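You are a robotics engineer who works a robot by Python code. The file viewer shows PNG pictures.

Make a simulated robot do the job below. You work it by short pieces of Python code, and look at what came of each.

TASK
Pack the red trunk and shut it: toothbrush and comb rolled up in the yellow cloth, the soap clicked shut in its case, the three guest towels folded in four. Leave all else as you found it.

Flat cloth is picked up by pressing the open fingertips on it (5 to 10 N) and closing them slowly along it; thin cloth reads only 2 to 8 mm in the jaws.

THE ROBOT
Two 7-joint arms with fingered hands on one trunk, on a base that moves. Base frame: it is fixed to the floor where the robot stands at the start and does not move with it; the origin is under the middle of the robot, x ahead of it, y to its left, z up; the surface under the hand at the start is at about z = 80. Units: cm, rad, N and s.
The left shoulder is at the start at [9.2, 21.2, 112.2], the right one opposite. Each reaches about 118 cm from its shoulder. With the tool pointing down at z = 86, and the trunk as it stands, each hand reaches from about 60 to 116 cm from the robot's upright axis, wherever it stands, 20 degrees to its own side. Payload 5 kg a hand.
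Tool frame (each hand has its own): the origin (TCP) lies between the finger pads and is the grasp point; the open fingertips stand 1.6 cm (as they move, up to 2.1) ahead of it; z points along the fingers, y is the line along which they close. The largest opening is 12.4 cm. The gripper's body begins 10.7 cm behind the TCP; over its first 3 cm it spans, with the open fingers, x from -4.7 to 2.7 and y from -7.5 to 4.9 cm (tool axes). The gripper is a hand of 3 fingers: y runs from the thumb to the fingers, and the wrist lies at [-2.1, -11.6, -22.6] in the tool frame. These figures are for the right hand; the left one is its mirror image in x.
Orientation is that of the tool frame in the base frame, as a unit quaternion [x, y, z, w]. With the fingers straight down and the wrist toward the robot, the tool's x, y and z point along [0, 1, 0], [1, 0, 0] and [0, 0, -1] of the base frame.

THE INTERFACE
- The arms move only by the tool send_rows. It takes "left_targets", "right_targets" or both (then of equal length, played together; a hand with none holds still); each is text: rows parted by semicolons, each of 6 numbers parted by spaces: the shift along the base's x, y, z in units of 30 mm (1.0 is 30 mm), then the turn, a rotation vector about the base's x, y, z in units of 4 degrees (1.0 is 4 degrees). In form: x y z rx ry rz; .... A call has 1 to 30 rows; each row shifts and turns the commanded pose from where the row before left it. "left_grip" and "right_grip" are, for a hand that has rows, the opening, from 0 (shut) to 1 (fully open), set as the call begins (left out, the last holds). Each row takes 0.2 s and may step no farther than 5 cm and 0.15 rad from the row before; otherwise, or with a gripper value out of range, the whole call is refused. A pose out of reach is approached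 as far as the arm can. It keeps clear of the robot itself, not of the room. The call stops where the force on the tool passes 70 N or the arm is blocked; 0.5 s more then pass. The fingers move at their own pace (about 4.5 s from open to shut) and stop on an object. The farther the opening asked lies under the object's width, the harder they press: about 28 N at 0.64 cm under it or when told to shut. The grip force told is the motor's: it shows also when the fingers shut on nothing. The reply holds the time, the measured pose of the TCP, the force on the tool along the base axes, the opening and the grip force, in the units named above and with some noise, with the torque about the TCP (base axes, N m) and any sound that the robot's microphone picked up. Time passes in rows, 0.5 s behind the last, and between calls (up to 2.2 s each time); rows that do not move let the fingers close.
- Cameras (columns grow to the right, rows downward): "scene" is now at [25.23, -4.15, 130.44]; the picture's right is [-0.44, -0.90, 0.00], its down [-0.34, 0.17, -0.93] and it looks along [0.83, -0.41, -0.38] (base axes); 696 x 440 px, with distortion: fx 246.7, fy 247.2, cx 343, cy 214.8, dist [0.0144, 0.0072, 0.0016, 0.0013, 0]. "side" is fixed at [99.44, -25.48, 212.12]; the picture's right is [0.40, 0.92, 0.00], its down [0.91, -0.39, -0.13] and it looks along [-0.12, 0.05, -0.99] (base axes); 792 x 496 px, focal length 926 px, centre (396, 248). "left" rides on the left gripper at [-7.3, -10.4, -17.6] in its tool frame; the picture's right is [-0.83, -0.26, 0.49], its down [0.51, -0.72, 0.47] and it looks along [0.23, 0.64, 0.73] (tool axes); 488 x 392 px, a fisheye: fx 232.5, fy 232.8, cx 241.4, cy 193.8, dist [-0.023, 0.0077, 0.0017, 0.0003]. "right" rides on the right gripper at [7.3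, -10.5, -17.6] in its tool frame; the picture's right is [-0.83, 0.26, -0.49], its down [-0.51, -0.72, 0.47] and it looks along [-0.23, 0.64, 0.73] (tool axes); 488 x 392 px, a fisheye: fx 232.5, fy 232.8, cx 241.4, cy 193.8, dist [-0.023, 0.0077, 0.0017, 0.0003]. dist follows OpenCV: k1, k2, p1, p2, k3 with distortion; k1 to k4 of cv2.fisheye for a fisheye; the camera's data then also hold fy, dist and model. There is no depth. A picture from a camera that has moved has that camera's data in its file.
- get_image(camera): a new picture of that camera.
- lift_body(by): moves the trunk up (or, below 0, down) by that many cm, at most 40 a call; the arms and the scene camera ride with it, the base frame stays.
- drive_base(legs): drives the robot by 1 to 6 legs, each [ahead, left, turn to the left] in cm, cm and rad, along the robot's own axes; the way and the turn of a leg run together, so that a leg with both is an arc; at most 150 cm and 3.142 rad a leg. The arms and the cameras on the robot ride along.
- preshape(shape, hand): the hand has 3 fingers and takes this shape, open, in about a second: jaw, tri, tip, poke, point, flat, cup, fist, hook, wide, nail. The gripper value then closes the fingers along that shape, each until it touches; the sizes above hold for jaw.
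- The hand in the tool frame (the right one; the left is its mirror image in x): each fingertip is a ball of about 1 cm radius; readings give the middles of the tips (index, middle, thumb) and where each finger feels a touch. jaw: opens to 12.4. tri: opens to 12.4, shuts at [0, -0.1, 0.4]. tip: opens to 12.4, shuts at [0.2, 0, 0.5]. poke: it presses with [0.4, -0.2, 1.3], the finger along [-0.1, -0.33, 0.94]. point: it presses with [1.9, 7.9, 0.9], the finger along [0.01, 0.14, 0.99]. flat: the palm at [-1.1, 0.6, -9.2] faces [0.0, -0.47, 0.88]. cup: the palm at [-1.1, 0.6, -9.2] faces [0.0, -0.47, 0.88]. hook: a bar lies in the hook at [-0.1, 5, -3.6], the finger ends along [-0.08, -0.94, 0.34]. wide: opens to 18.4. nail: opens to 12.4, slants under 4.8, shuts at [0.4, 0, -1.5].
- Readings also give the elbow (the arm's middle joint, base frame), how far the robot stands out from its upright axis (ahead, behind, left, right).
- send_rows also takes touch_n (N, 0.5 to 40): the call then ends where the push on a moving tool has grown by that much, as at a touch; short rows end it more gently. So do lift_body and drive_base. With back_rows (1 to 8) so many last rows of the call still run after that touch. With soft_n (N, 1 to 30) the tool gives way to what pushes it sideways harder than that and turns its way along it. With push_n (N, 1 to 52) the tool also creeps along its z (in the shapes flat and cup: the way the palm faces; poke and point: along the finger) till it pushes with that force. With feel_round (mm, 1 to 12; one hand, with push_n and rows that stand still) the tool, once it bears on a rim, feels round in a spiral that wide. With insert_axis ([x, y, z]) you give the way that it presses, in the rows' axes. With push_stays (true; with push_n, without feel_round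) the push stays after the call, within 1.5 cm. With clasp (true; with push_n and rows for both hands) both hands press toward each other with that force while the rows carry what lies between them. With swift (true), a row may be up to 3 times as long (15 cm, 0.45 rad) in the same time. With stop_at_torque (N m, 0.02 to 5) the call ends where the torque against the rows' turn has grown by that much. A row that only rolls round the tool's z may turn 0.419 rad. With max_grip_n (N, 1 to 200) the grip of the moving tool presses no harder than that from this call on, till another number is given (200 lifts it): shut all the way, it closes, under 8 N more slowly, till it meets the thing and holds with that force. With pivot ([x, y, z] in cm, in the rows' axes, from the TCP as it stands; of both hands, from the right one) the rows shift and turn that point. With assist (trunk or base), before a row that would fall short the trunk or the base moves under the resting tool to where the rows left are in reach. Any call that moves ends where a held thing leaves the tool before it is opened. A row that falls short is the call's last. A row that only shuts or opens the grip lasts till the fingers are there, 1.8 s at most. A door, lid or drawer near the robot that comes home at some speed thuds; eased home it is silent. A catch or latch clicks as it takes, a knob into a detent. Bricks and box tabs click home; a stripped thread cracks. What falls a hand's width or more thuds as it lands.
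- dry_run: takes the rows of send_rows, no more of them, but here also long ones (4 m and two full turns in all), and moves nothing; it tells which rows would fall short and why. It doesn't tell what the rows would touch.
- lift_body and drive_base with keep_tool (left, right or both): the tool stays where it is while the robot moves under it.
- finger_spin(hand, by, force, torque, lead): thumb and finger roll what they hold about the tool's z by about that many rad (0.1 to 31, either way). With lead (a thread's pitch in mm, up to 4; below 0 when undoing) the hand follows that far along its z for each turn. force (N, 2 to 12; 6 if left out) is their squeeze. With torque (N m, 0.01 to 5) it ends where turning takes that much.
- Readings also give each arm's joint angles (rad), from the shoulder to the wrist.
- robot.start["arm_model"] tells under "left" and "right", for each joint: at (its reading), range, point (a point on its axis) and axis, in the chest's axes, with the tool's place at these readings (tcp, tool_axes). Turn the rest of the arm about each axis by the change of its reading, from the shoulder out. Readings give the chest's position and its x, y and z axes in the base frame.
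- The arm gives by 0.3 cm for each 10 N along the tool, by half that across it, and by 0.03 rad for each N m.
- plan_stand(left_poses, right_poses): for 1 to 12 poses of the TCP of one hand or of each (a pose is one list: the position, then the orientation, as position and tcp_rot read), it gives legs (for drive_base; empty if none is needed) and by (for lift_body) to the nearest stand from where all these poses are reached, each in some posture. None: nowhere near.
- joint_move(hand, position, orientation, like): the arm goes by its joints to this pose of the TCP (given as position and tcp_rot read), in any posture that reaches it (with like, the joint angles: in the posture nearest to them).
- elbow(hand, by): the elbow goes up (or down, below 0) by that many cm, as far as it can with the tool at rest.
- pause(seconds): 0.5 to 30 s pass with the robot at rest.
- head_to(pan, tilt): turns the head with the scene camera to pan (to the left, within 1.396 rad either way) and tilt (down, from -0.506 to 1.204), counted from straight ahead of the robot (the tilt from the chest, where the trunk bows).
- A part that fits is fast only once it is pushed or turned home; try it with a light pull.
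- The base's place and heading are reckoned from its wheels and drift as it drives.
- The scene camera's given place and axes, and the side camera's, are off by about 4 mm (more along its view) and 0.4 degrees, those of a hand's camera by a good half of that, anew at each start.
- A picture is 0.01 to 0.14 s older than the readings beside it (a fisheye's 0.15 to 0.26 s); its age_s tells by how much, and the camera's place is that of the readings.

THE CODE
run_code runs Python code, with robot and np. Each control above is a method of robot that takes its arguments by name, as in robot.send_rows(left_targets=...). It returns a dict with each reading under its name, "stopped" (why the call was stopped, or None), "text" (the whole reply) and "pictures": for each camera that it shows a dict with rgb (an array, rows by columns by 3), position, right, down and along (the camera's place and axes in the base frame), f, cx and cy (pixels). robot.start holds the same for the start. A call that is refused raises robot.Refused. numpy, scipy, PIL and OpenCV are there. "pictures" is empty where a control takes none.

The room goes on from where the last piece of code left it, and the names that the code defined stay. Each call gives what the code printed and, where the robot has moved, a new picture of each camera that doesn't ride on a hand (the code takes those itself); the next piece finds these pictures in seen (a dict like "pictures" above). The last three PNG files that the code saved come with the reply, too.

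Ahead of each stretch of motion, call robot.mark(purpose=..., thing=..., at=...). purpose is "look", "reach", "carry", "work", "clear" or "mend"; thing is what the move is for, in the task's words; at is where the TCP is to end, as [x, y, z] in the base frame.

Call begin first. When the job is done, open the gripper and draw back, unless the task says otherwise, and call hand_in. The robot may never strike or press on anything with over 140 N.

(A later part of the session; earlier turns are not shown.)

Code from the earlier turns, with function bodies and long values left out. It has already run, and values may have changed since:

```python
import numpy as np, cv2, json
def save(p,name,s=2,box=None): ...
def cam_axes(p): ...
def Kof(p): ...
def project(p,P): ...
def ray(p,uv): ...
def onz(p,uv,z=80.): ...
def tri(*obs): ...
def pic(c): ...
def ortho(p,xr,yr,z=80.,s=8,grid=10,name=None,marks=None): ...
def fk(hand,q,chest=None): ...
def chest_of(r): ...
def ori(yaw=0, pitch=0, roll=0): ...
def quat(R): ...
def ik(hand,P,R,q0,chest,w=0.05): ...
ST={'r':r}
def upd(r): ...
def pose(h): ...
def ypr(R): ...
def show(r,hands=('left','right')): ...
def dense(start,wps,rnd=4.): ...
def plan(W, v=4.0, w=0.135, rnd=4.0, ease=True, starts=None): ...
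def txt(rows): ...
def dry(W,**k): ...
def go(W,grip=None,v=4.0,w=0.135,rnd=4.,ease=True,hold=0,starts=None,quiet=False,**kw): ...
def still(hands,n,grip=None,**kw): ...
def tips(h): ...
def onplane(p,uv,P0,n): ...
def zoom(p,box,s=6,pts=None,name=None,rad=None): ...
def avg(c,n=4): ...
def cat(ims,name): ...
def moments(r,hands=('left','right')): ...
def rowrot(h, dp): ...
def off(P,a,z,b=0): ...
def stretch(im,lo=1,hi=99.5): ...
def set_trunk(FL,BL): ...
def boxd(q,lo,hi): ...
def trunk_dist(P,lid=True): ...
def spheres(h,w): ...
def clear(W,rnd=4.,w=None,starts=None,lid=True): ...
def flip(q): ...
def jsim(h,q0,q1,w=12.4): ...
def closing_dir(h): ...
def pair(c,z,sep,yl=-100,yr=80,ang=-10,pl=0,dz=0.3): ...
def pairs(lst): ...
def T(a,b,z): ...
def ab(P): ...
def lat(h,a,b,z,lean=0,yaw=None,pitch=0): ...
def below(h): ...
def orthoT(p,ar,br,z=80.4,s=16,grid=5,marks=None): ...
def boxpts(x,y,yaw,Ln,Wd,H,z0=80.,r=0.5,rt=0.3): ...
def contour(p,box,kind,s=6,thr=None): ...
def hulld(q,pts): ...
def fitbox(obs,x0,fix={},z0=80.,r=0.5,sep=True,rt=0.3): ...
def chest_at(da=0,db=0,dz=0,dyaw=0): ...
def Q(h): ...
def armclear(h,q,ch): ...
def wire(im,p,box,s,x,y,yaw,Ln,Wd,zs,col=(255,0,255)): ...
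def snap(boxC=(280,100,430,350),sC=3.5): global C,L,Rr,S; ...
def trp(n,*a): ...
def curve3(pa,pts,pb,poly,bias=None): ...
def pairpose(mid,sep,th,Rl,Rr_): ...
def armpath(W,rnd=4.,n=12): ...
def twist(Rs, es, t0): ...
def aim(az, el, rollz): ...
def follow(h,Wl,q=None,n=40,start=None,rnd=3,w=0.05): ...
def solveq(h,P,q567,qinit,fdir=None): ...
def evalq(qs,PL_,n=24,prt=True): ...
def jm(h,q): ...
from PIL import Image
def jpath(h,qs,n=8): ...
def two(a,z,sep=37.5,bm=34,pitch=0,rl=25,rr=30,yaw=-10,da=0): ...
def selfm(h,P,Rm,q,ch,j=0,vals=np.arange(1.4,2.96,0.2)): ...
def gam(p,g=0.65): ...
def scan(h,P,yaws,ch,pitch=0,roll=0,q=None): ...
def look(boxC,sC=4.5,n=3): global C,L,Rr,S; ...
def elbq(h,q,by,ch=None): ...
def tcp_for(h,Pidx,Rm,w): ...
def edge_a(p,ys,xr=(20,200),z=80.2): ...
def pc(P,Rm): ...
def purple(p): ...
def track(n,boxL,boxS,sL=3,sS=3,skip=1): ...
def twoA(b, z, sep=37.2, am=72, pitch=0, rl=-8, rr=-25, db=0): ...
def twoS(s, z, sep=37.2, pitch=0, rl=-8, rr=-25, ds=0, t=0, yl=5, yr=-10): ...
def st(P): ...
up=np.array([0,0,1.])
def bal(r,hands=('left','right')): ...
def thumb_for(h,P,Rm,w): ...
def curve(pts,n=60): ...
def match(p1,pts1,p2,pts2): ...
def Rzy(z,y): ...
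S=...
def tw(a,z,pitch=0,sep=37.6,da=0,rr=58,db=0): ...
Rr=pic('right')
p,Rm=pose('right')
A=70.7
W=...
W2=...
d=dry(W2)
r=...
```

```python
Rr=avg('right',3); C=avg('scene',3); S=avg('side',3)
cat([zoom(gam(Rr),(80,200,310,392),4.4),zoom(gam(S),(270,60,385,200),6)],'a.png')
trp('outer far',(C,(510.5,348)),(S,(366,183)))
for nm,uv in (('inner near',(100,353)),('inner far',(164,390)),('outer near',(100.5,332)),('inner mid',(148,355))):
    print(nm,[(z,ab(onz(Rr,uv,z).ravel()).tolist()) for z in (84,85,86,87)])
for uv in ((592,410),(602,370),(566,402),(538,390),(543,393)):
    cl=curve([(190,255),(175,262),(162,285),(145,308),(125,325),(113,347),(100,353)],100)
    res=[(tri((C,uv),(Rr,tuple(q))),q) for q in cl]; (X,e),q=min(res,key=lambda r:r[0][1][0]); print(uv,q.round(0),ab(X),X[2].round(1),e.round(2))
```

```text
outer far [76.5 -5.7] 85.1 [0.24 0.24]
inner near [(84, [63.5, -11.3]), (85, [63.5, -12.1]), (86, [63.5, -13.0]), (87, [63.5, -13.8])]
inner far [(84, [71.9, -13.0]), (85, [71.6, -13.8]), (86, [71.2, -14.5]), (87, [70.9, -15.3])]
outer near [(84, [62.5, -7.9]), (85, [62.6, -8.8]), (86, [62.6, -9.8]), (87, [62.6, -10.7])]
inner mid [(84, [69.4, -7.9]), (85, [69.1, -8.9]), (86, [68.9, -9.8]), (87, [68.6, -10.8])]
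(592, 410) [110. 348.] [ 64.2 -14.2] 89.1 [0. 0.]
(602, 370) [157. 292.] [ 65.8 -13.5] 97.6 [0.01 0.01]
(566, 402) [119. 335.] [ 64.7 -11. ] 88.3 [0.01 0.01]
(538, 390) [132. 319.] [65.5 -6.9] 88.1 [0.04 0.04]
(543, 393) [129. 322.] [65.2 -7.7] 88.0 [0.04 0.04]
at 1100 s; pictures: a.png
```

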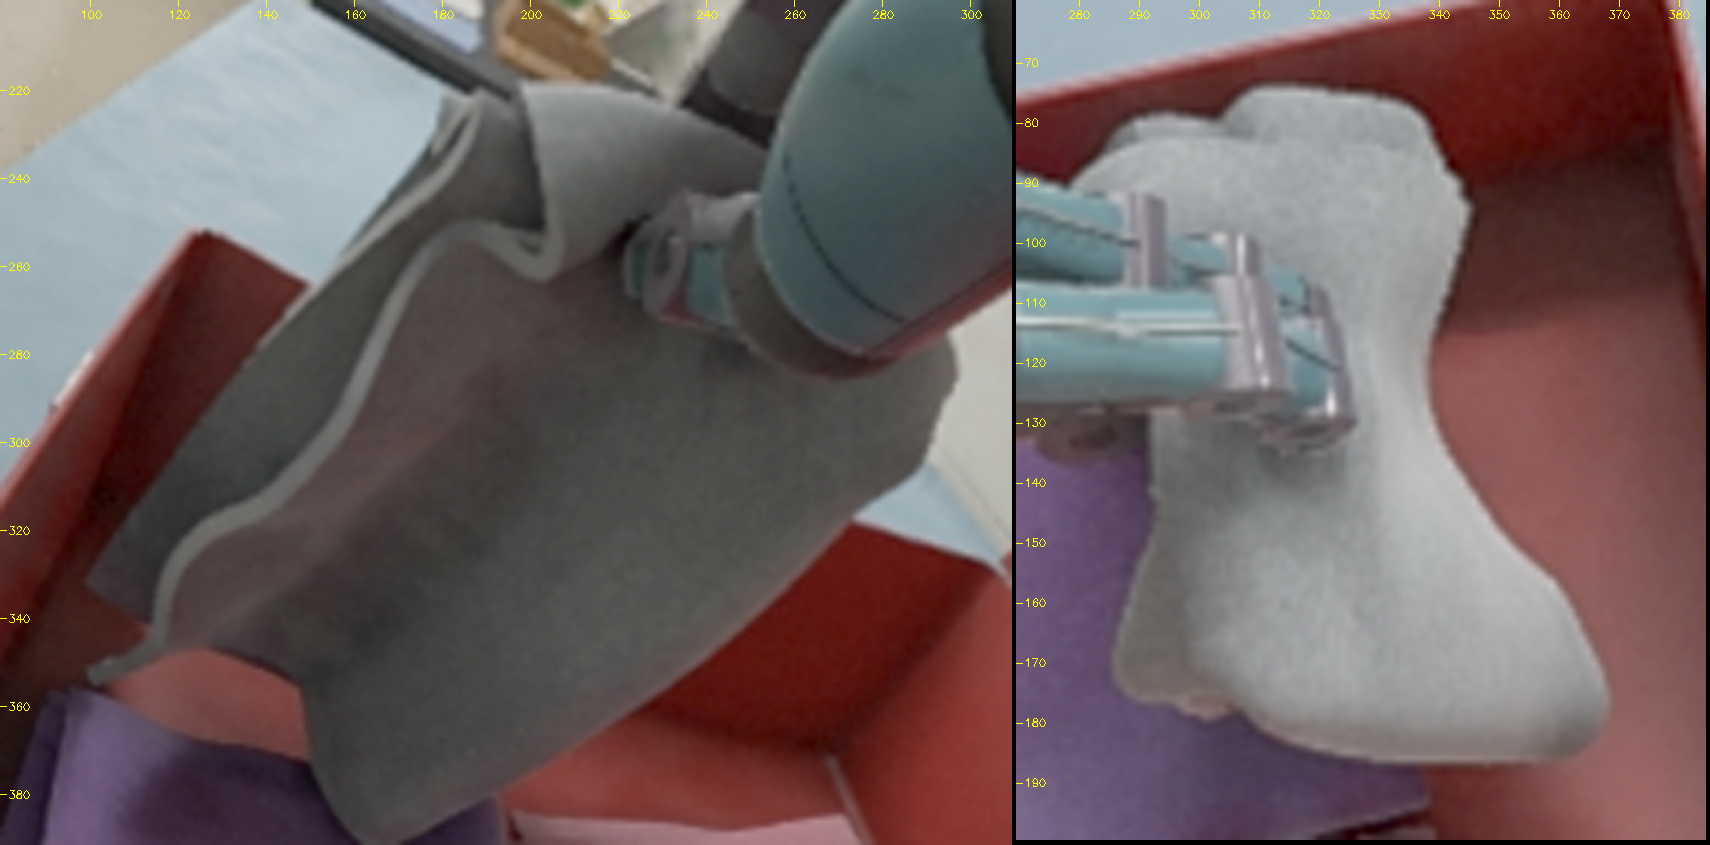

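```python
A=71.0
W={'right':[(T(A,-6.8,103.6),ori(80,53,0)),(T(A,-6.6,101.3),ori(80,54,0)),(T(A,-10.5,100.6),ori(80,52,0)),(T(A,-14.2,98.8),ori(80,46,0))]}
print(clear(W),armpath(W)); d=dry(W,v=1.0,w=0.06,rnd=1.2)
if 'every row' in d['text']:
    r=go(W,v=1.0,w=0.06,rnd=1.2,hold=1)
    Rr=avg('right',3); C=avg('scene',3); S=avg('side',3)
    cat([zoom(gam(Rr),(80,190,310,392),4.4),zoom(gam(S),(250,60,395,220),5.5)],'a.png')
    zoom(gam(C),(470,270,696,440),4.5,name='b.png')
```

```text
{'right': (8.5, 14, 3.0)} {'right': (3.9, np.float64(2.3), 0.0, [21.0, -48.0, 102.0], [1.1, 1.0, -0.5, 1.4, 2.5, -1.4, -1.4])}
16 rows: every row is in reach
right fingertips at the last pose, as now bent (base frame): [[67.2, -25.6, 98.9], [69.1, -25.8, 98.8], [67.4, -27.4, 97.2]]
t 1103.8 stopped: None
  right [67.44, -26.34, 98.83] ypr [80.  46.1  0.2] F [-0.2, -0.4, -1.3] w 0.0 gf 20.2 elb [21.49, -47.29, 101.01]
  > right joints allow a turn about the tool's z of: [4.189, -1.745]
at 1104 s; pictures: scene, side, a.png, b.png
```

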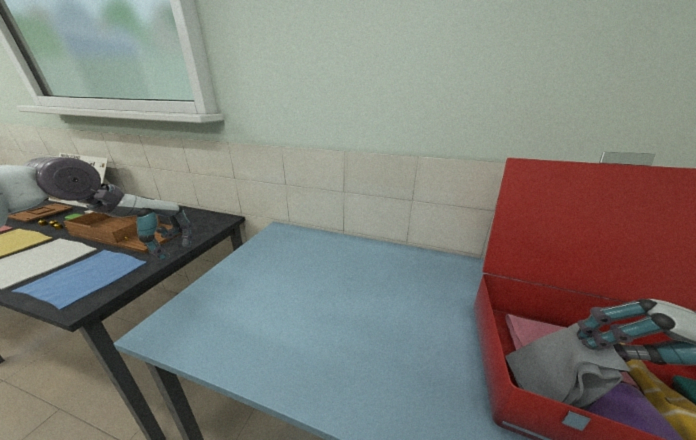

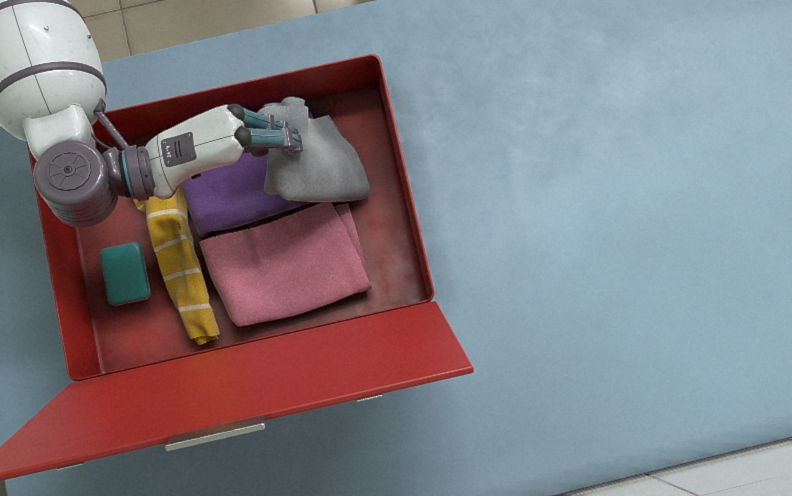

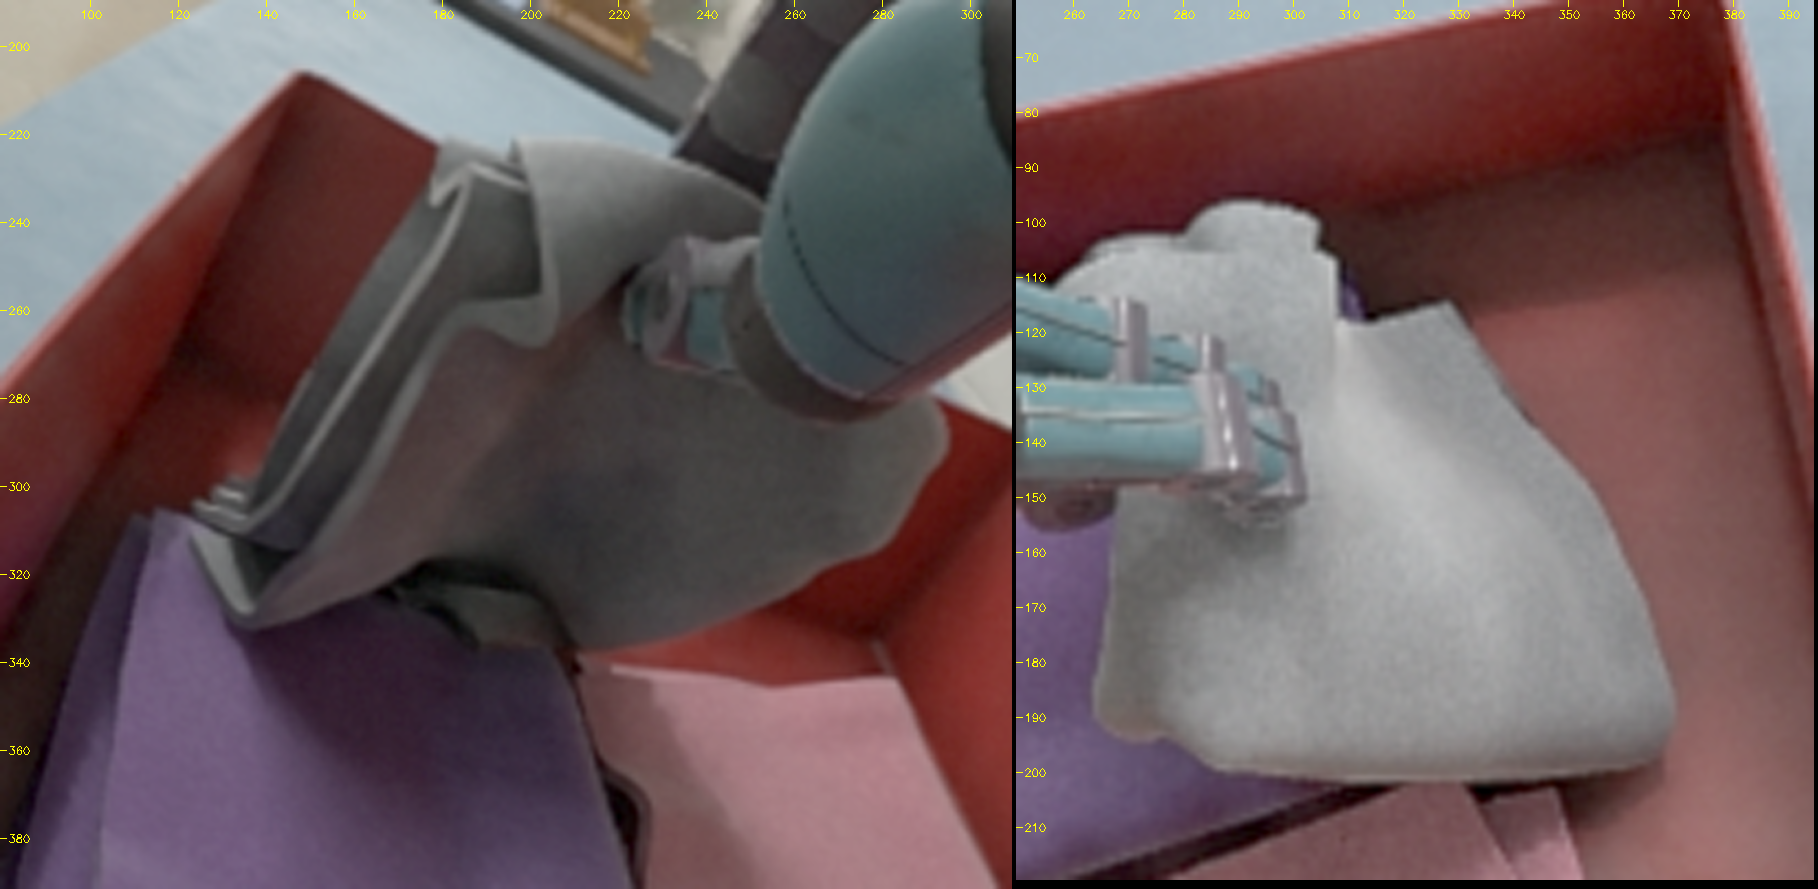

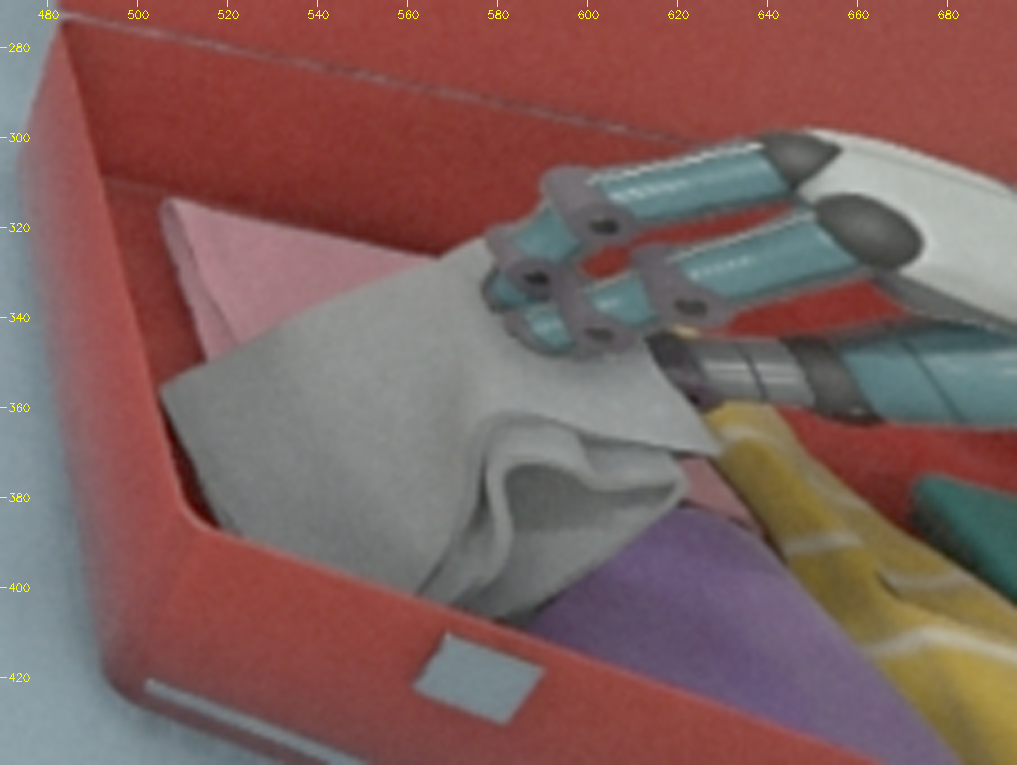

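```python
W={'right':[(T(A,-18,95.9),ori(80,37,0)),(T(A,-22.3,91.6),ori(80,25,0)),(T(A,-25.6,87.4),ori(80,12,0))]}
print(clear(W),armpath(W))
r=go(W,v=1.3,w=0.07,rnd=1.5,hold=2)
Rr=avg('right',3); C=avg('scene',3); S=avg('side',3)
cat([zoom(gam(Rr),(130,120,330,330),4.4),zoom(gam(S),(170,80,395,260),4.4)],'a.png')
zoom(gam(C),(470,270,696,440),4.5,name='b.png')
Image.fromarray(orthoT(S,(55,100),(-40,5),z=83.5,s=18)).save('c.png')
```

```text
{'right': (7.6, 9, 3.0)} {'right': (4.8, np.float64(0.0), 0.0, [21.0, -50.0, 106.0], [1.2, 1.1, -0.6, 1.4, 2.0, -1.5, -1.4])}
t 1107.6 stopped: None
  right [65.53, -37.54, 87.44] ypr [80.3 12.1 -0.2] F [-0.2, 0.2, -0.8] w 0.0 gf 20.2 elb [20.71, -49.71, 105.71]
  > left_mean force: [-1.02, 0.08, 0.12]
  > right_mean force: [-0.29, 0.25, -1.36]
  > right joints allow a turn about the tool's z of: [4.014, -1.745]
at 1108 s; pictures: scene, side, a.png, b.png, c.png
```

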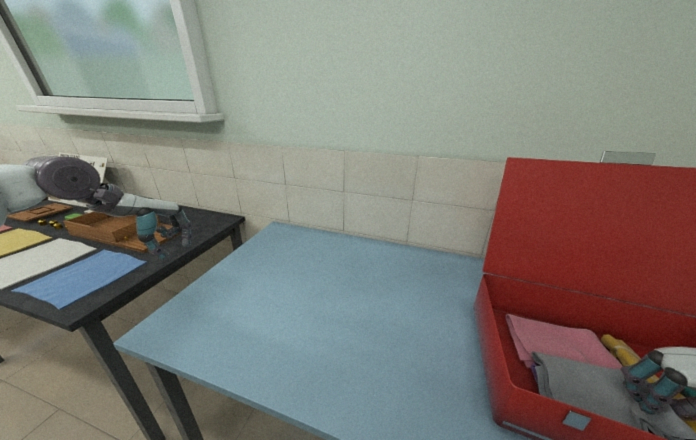

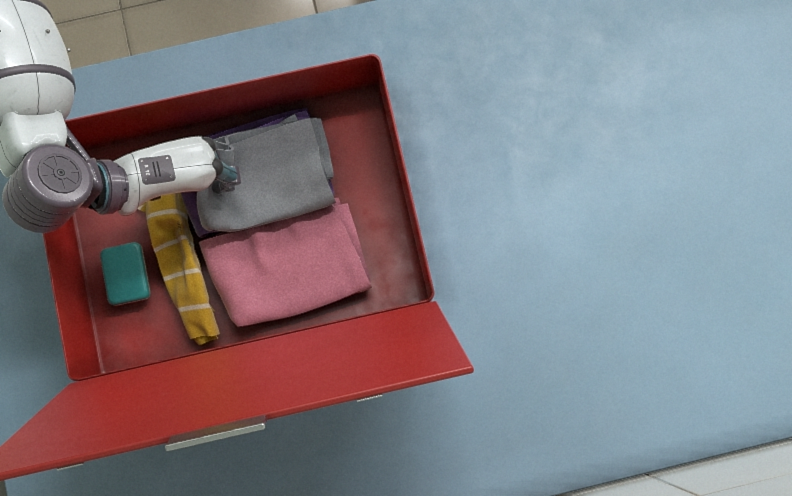

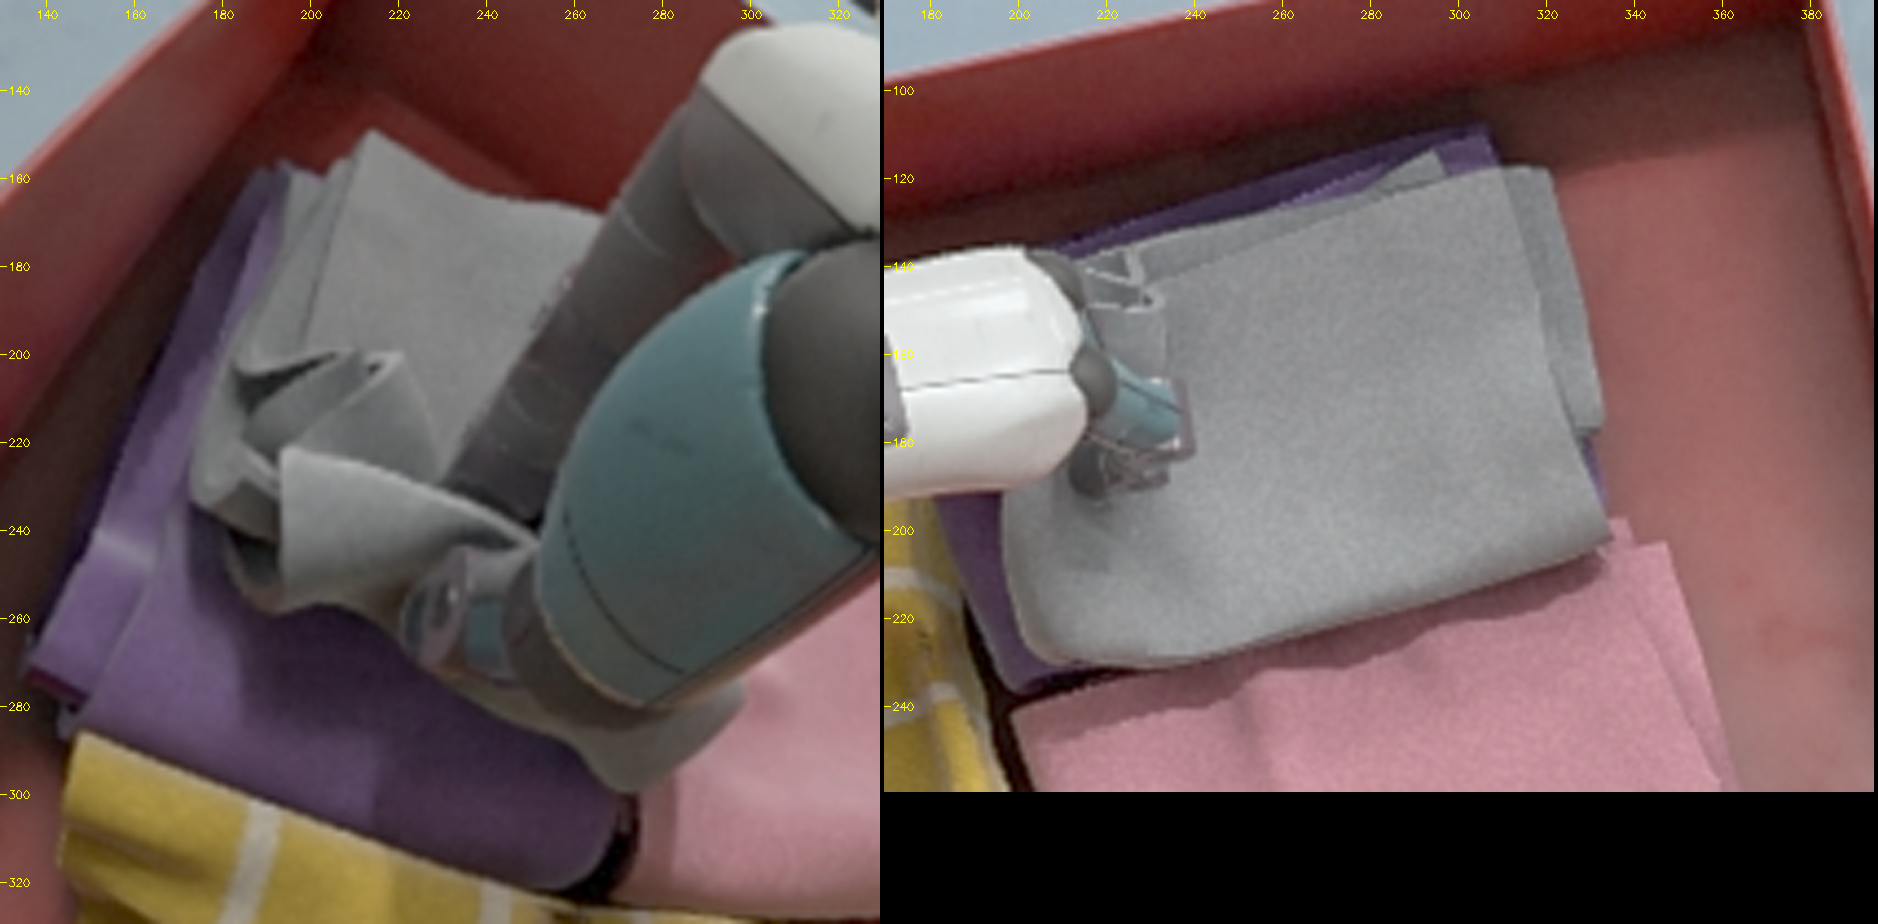

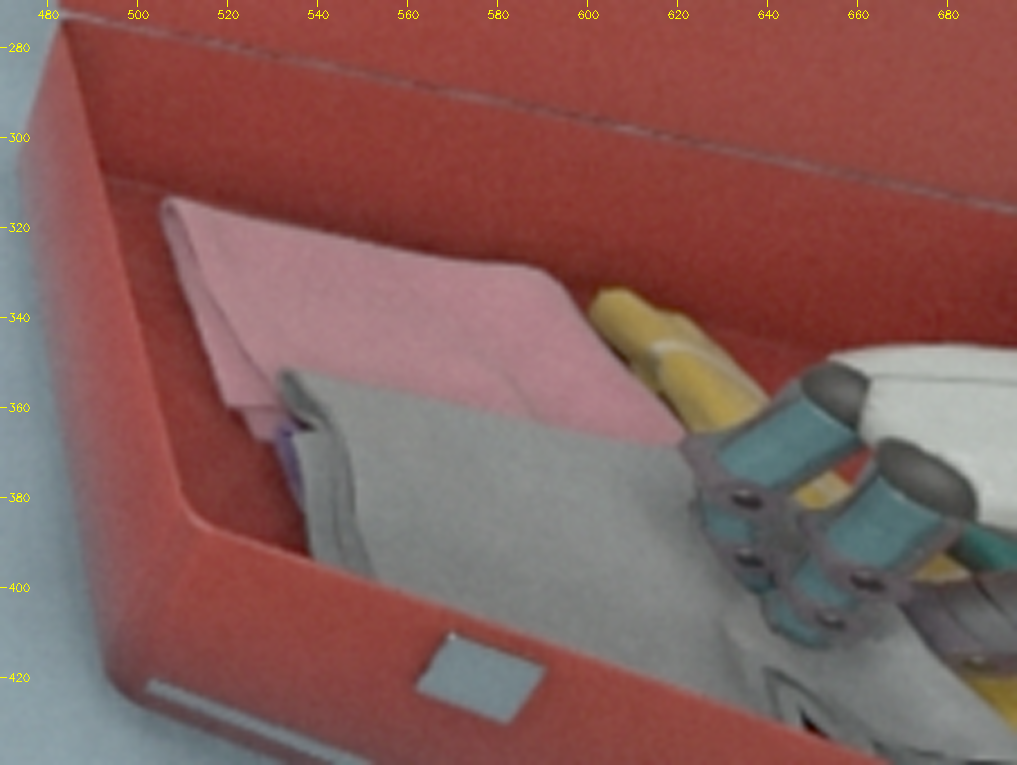

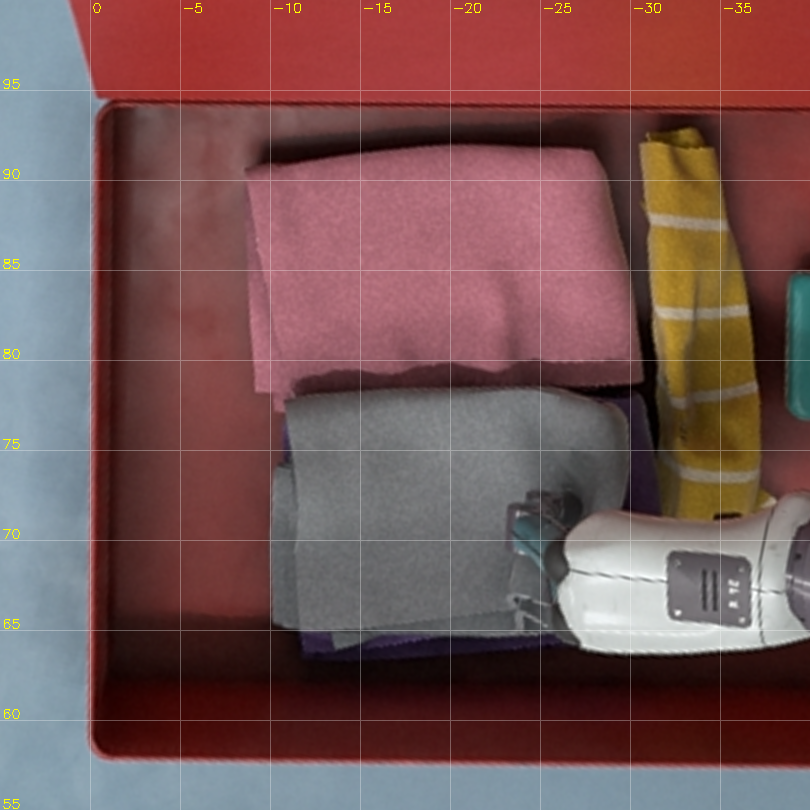

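```python
import inspect
look((470,290,640,420),6,4)
im=orthoT(S,(55,100),(-52,5),z=85,s=18)
Image.fromarray(im).save('c.png')
show(ST['r'])
```

```text
t 1107.6 stopped: None
  left [74.96, 67.98, 104.04] ypr [-10.    0.3  -8.2] F [-1.0, 0.0, 0.1] w 4.38 gf 0.0 elb [20.7, 82.82, 126.0]
  right [65.53, -37.54, 87.44] ypr [80.3 12.1 -0.2] F [-0.2, 0.2, -0.8] w 0.0 gf 20.2 elb [20.71, -49.71, 105.71]
  > left_mean force: [-1.02, 0.08, 0.12]
  > right_mean force: [-0.29, 0.25, -1.36]
  > right joints allow a turn about the tool's z of: [4.014, -1.745]
at 1108 s; pictures: a.png, b.png, c.png
```

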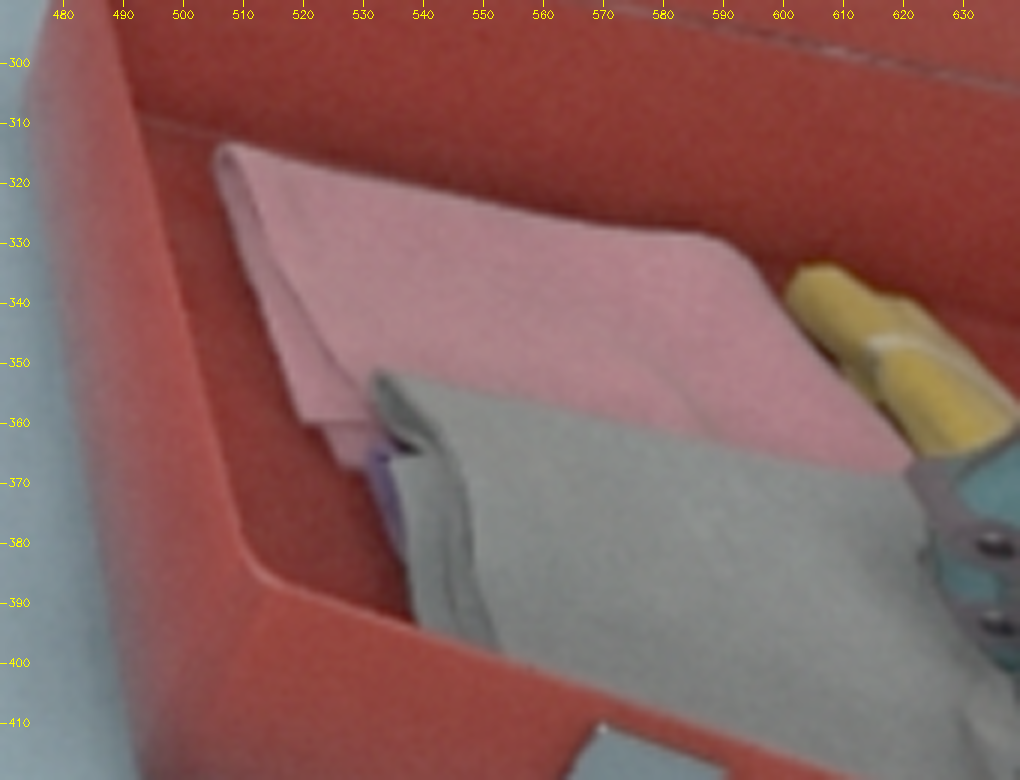

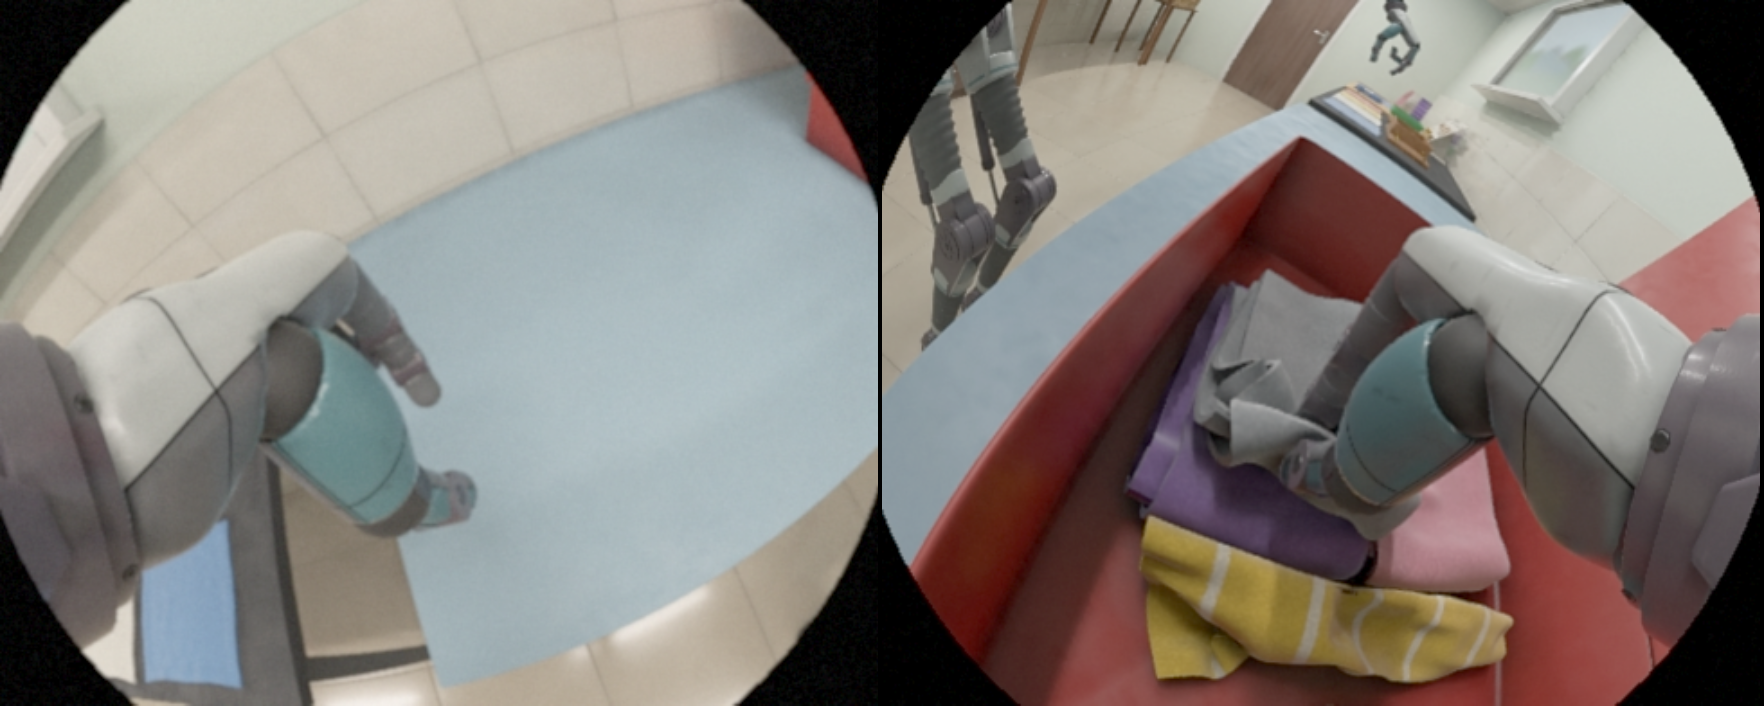

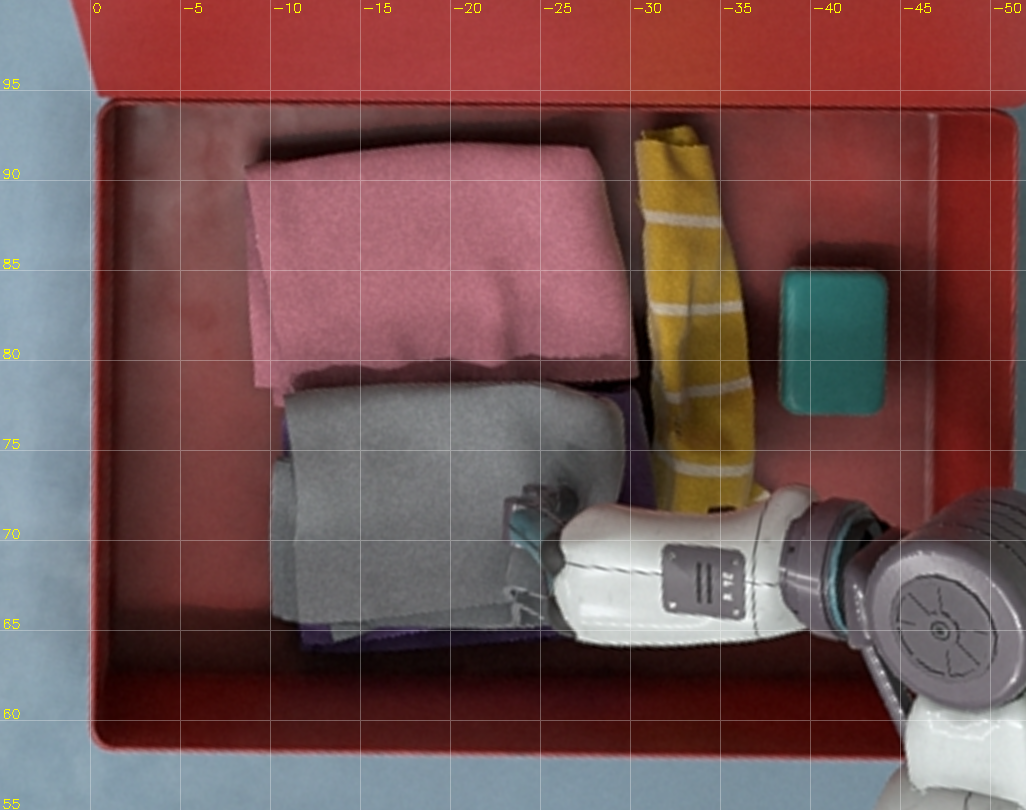

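```python
C=avg('scene',10); S=avg('side',8); Rr=avg('right',8)
def enh(im,lo=1,hi=99.5):
    im=im.astype(np.float32); a,b=np.percentile(im,[lo,hi]); im=np.clip((im-a)/(b-a),0,1)
    bl=cv2.GaussianBlur(im,(0,0),6); im=np.clip(im+0.9*(im-bl),0,1)
    return (im*255).astype(np.uint8)
a=enh(zoom(C,(515,335,575,410),12)); 
Image.fromarray(a).save('a.png')
b=enh(orthoT(S,(62,82),(-32,-6),z=84,s=40,grid=100)); Image.fromarray(b).save('b.png')
c=enh(zoom(Rr,(150,135,320,310),6)); Image.fromarray(c).save('c.png')
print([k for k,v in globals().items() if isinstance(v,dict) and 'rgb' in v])
print(ab(C['position']),ab(S['position']),ab(Rr['position']))
```

```text
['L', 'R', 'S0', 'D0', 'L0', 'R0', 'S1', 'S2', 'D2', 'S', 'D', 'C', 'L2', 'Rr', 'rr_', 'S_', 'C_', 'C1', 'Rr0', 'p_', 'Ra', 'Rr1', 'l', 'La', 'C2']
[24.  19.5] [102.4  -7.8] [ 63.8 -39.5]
at 1108 s; pictures: a.png, b.png, c.png
```

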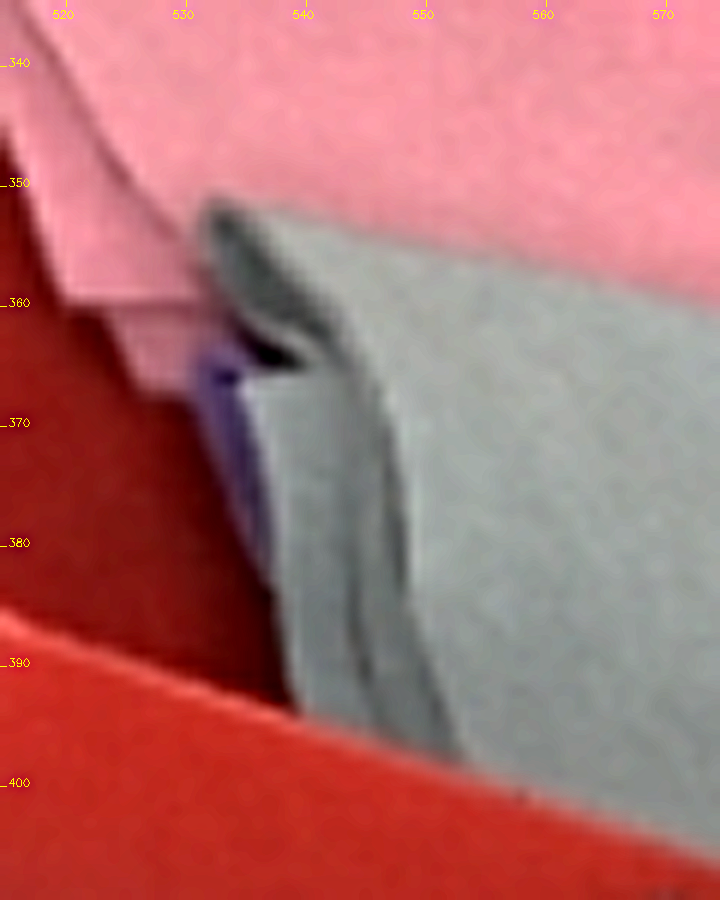

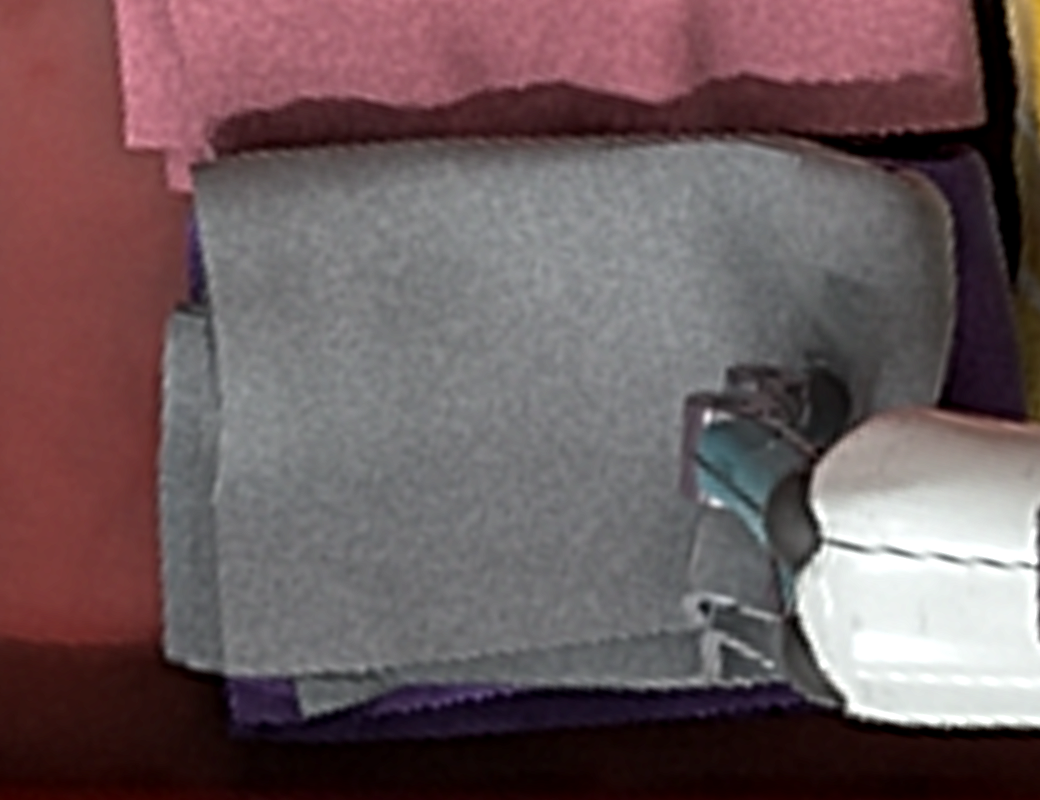

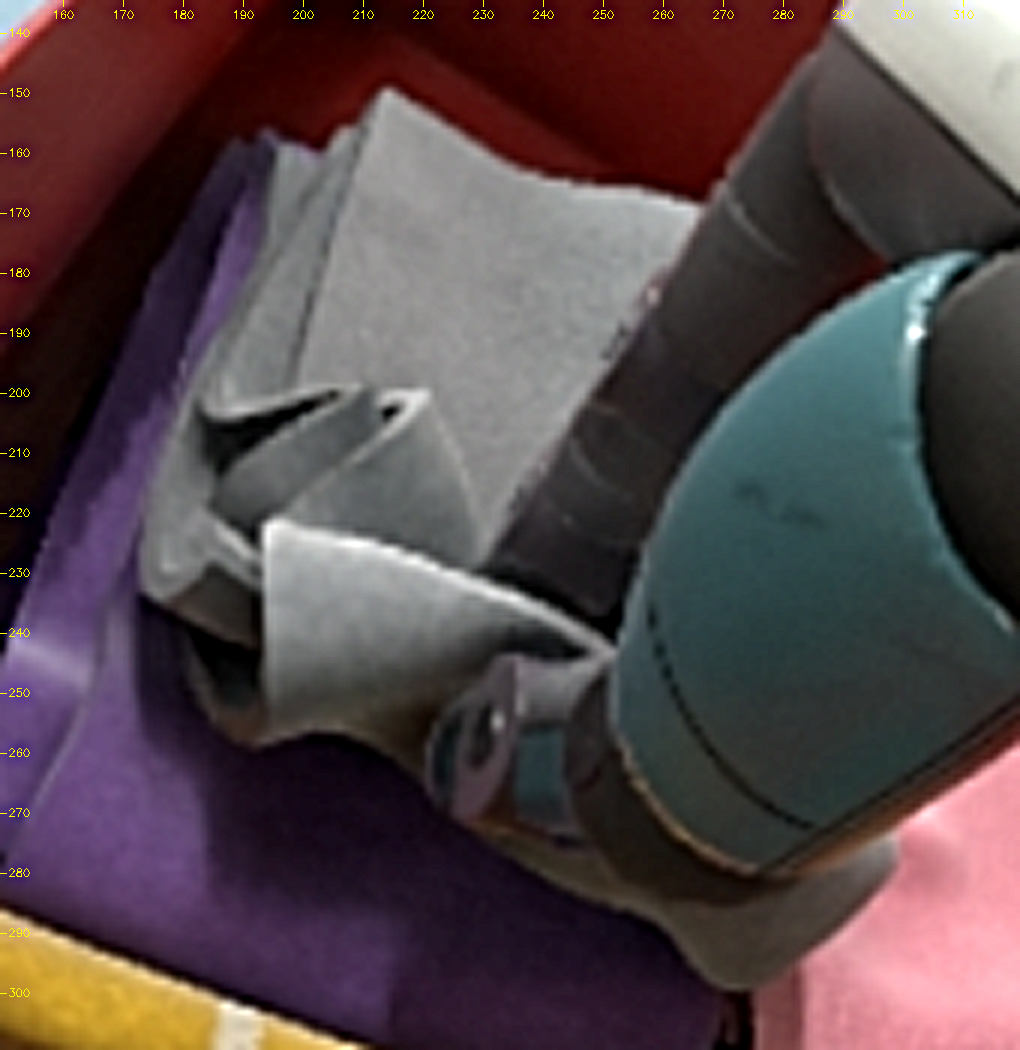

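```python
ims=[]
for k in ['C1','C2','C_','Ra','Rr1','Rr0','La','L2']:
    p=globals()[k]; im=cv2.resize(gam(p)['rgb'],(488,392) if k[0]!='C' else (620,392)); im=np.ascontiguousarray(im); cv2.putText(im,k,(10,30),0,1,(255,255,0),2); ims.append(im)
cat(ims[:3],'a.png'); cat(ims[3:6],'b.png')
import os,glob
print(sorted([(os.path.getmtime(f),f) for f in glob.glob('*.png')])[-20:])
```

```text
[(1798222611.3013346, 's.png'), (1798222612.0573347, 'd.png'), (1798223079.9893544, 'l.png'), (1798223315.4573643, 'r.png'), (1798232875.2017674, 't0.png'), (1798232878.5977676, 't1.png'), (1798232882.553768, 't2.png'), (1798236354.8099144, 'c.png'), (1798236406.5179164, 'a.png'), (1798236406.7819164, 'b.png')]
at 1108 s; pictures: a.png, b.png
```

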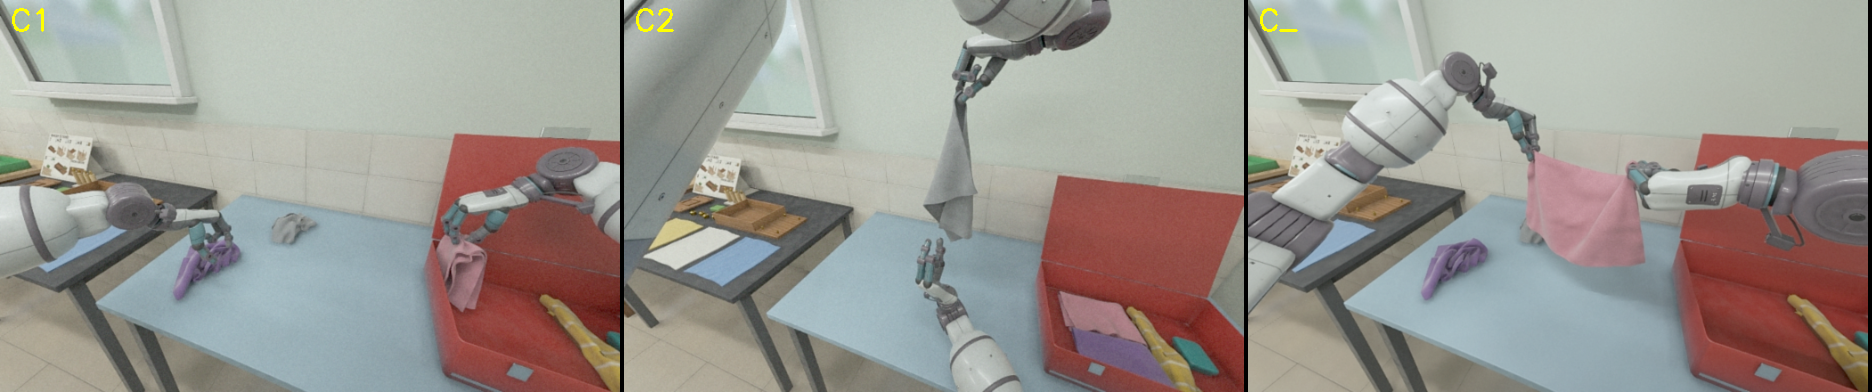

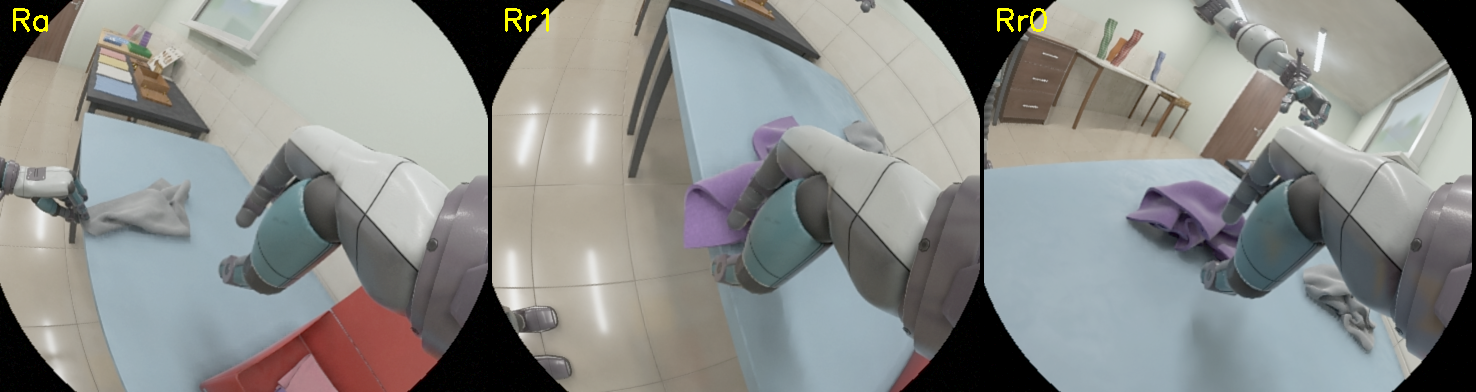

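```python
W={'right':[(T(71,-23,92),ori(80,12,0)),(T(71,-18.5,98),ori(80,12,0))]}
print(clear(W),armpath(W))
robot.mark(purpose='mend',thing='grey guest towel',at=T(71,-18.5,98).tolist())
r=go(W,v=2.0,hold=2)
look((470,250,660,420),5,5)
zoom(gam(Rr),(130,120,340,330),5,name='b.png')
Image.fromarray(enh(orthoT(S,(58,85),(-36,-2),z=85,s=30,grid=100))).save('c.png')
```

```text
{'right': (7.7, 9, 0.0)} {'right': (7.0, np.float64(0.0), 0.0, [23.0, -50.0, 108.0], [1.3, 1.1, -0.6, 1.6, 2.0, -1.5, -1.2])}
t 1109.7 stopped: None
  right [66.72, -30.6, 97.99] ypr [79.8 11.9  0.4] F [-0.3, -0.2, -1.1] w 0.0 gf 19.6 elb [22.99, -49.79, 107.9]
  > left_mean force: [-1.02, 0.05, 0.12]
  > right_mean force: [-0.08, -0.06, -0.96]
  > right joints allow a turn about the tool's z of: [3.84, -1.92]
at 1110 s; pictures: scene, side, a.png, b.png, c.png
```

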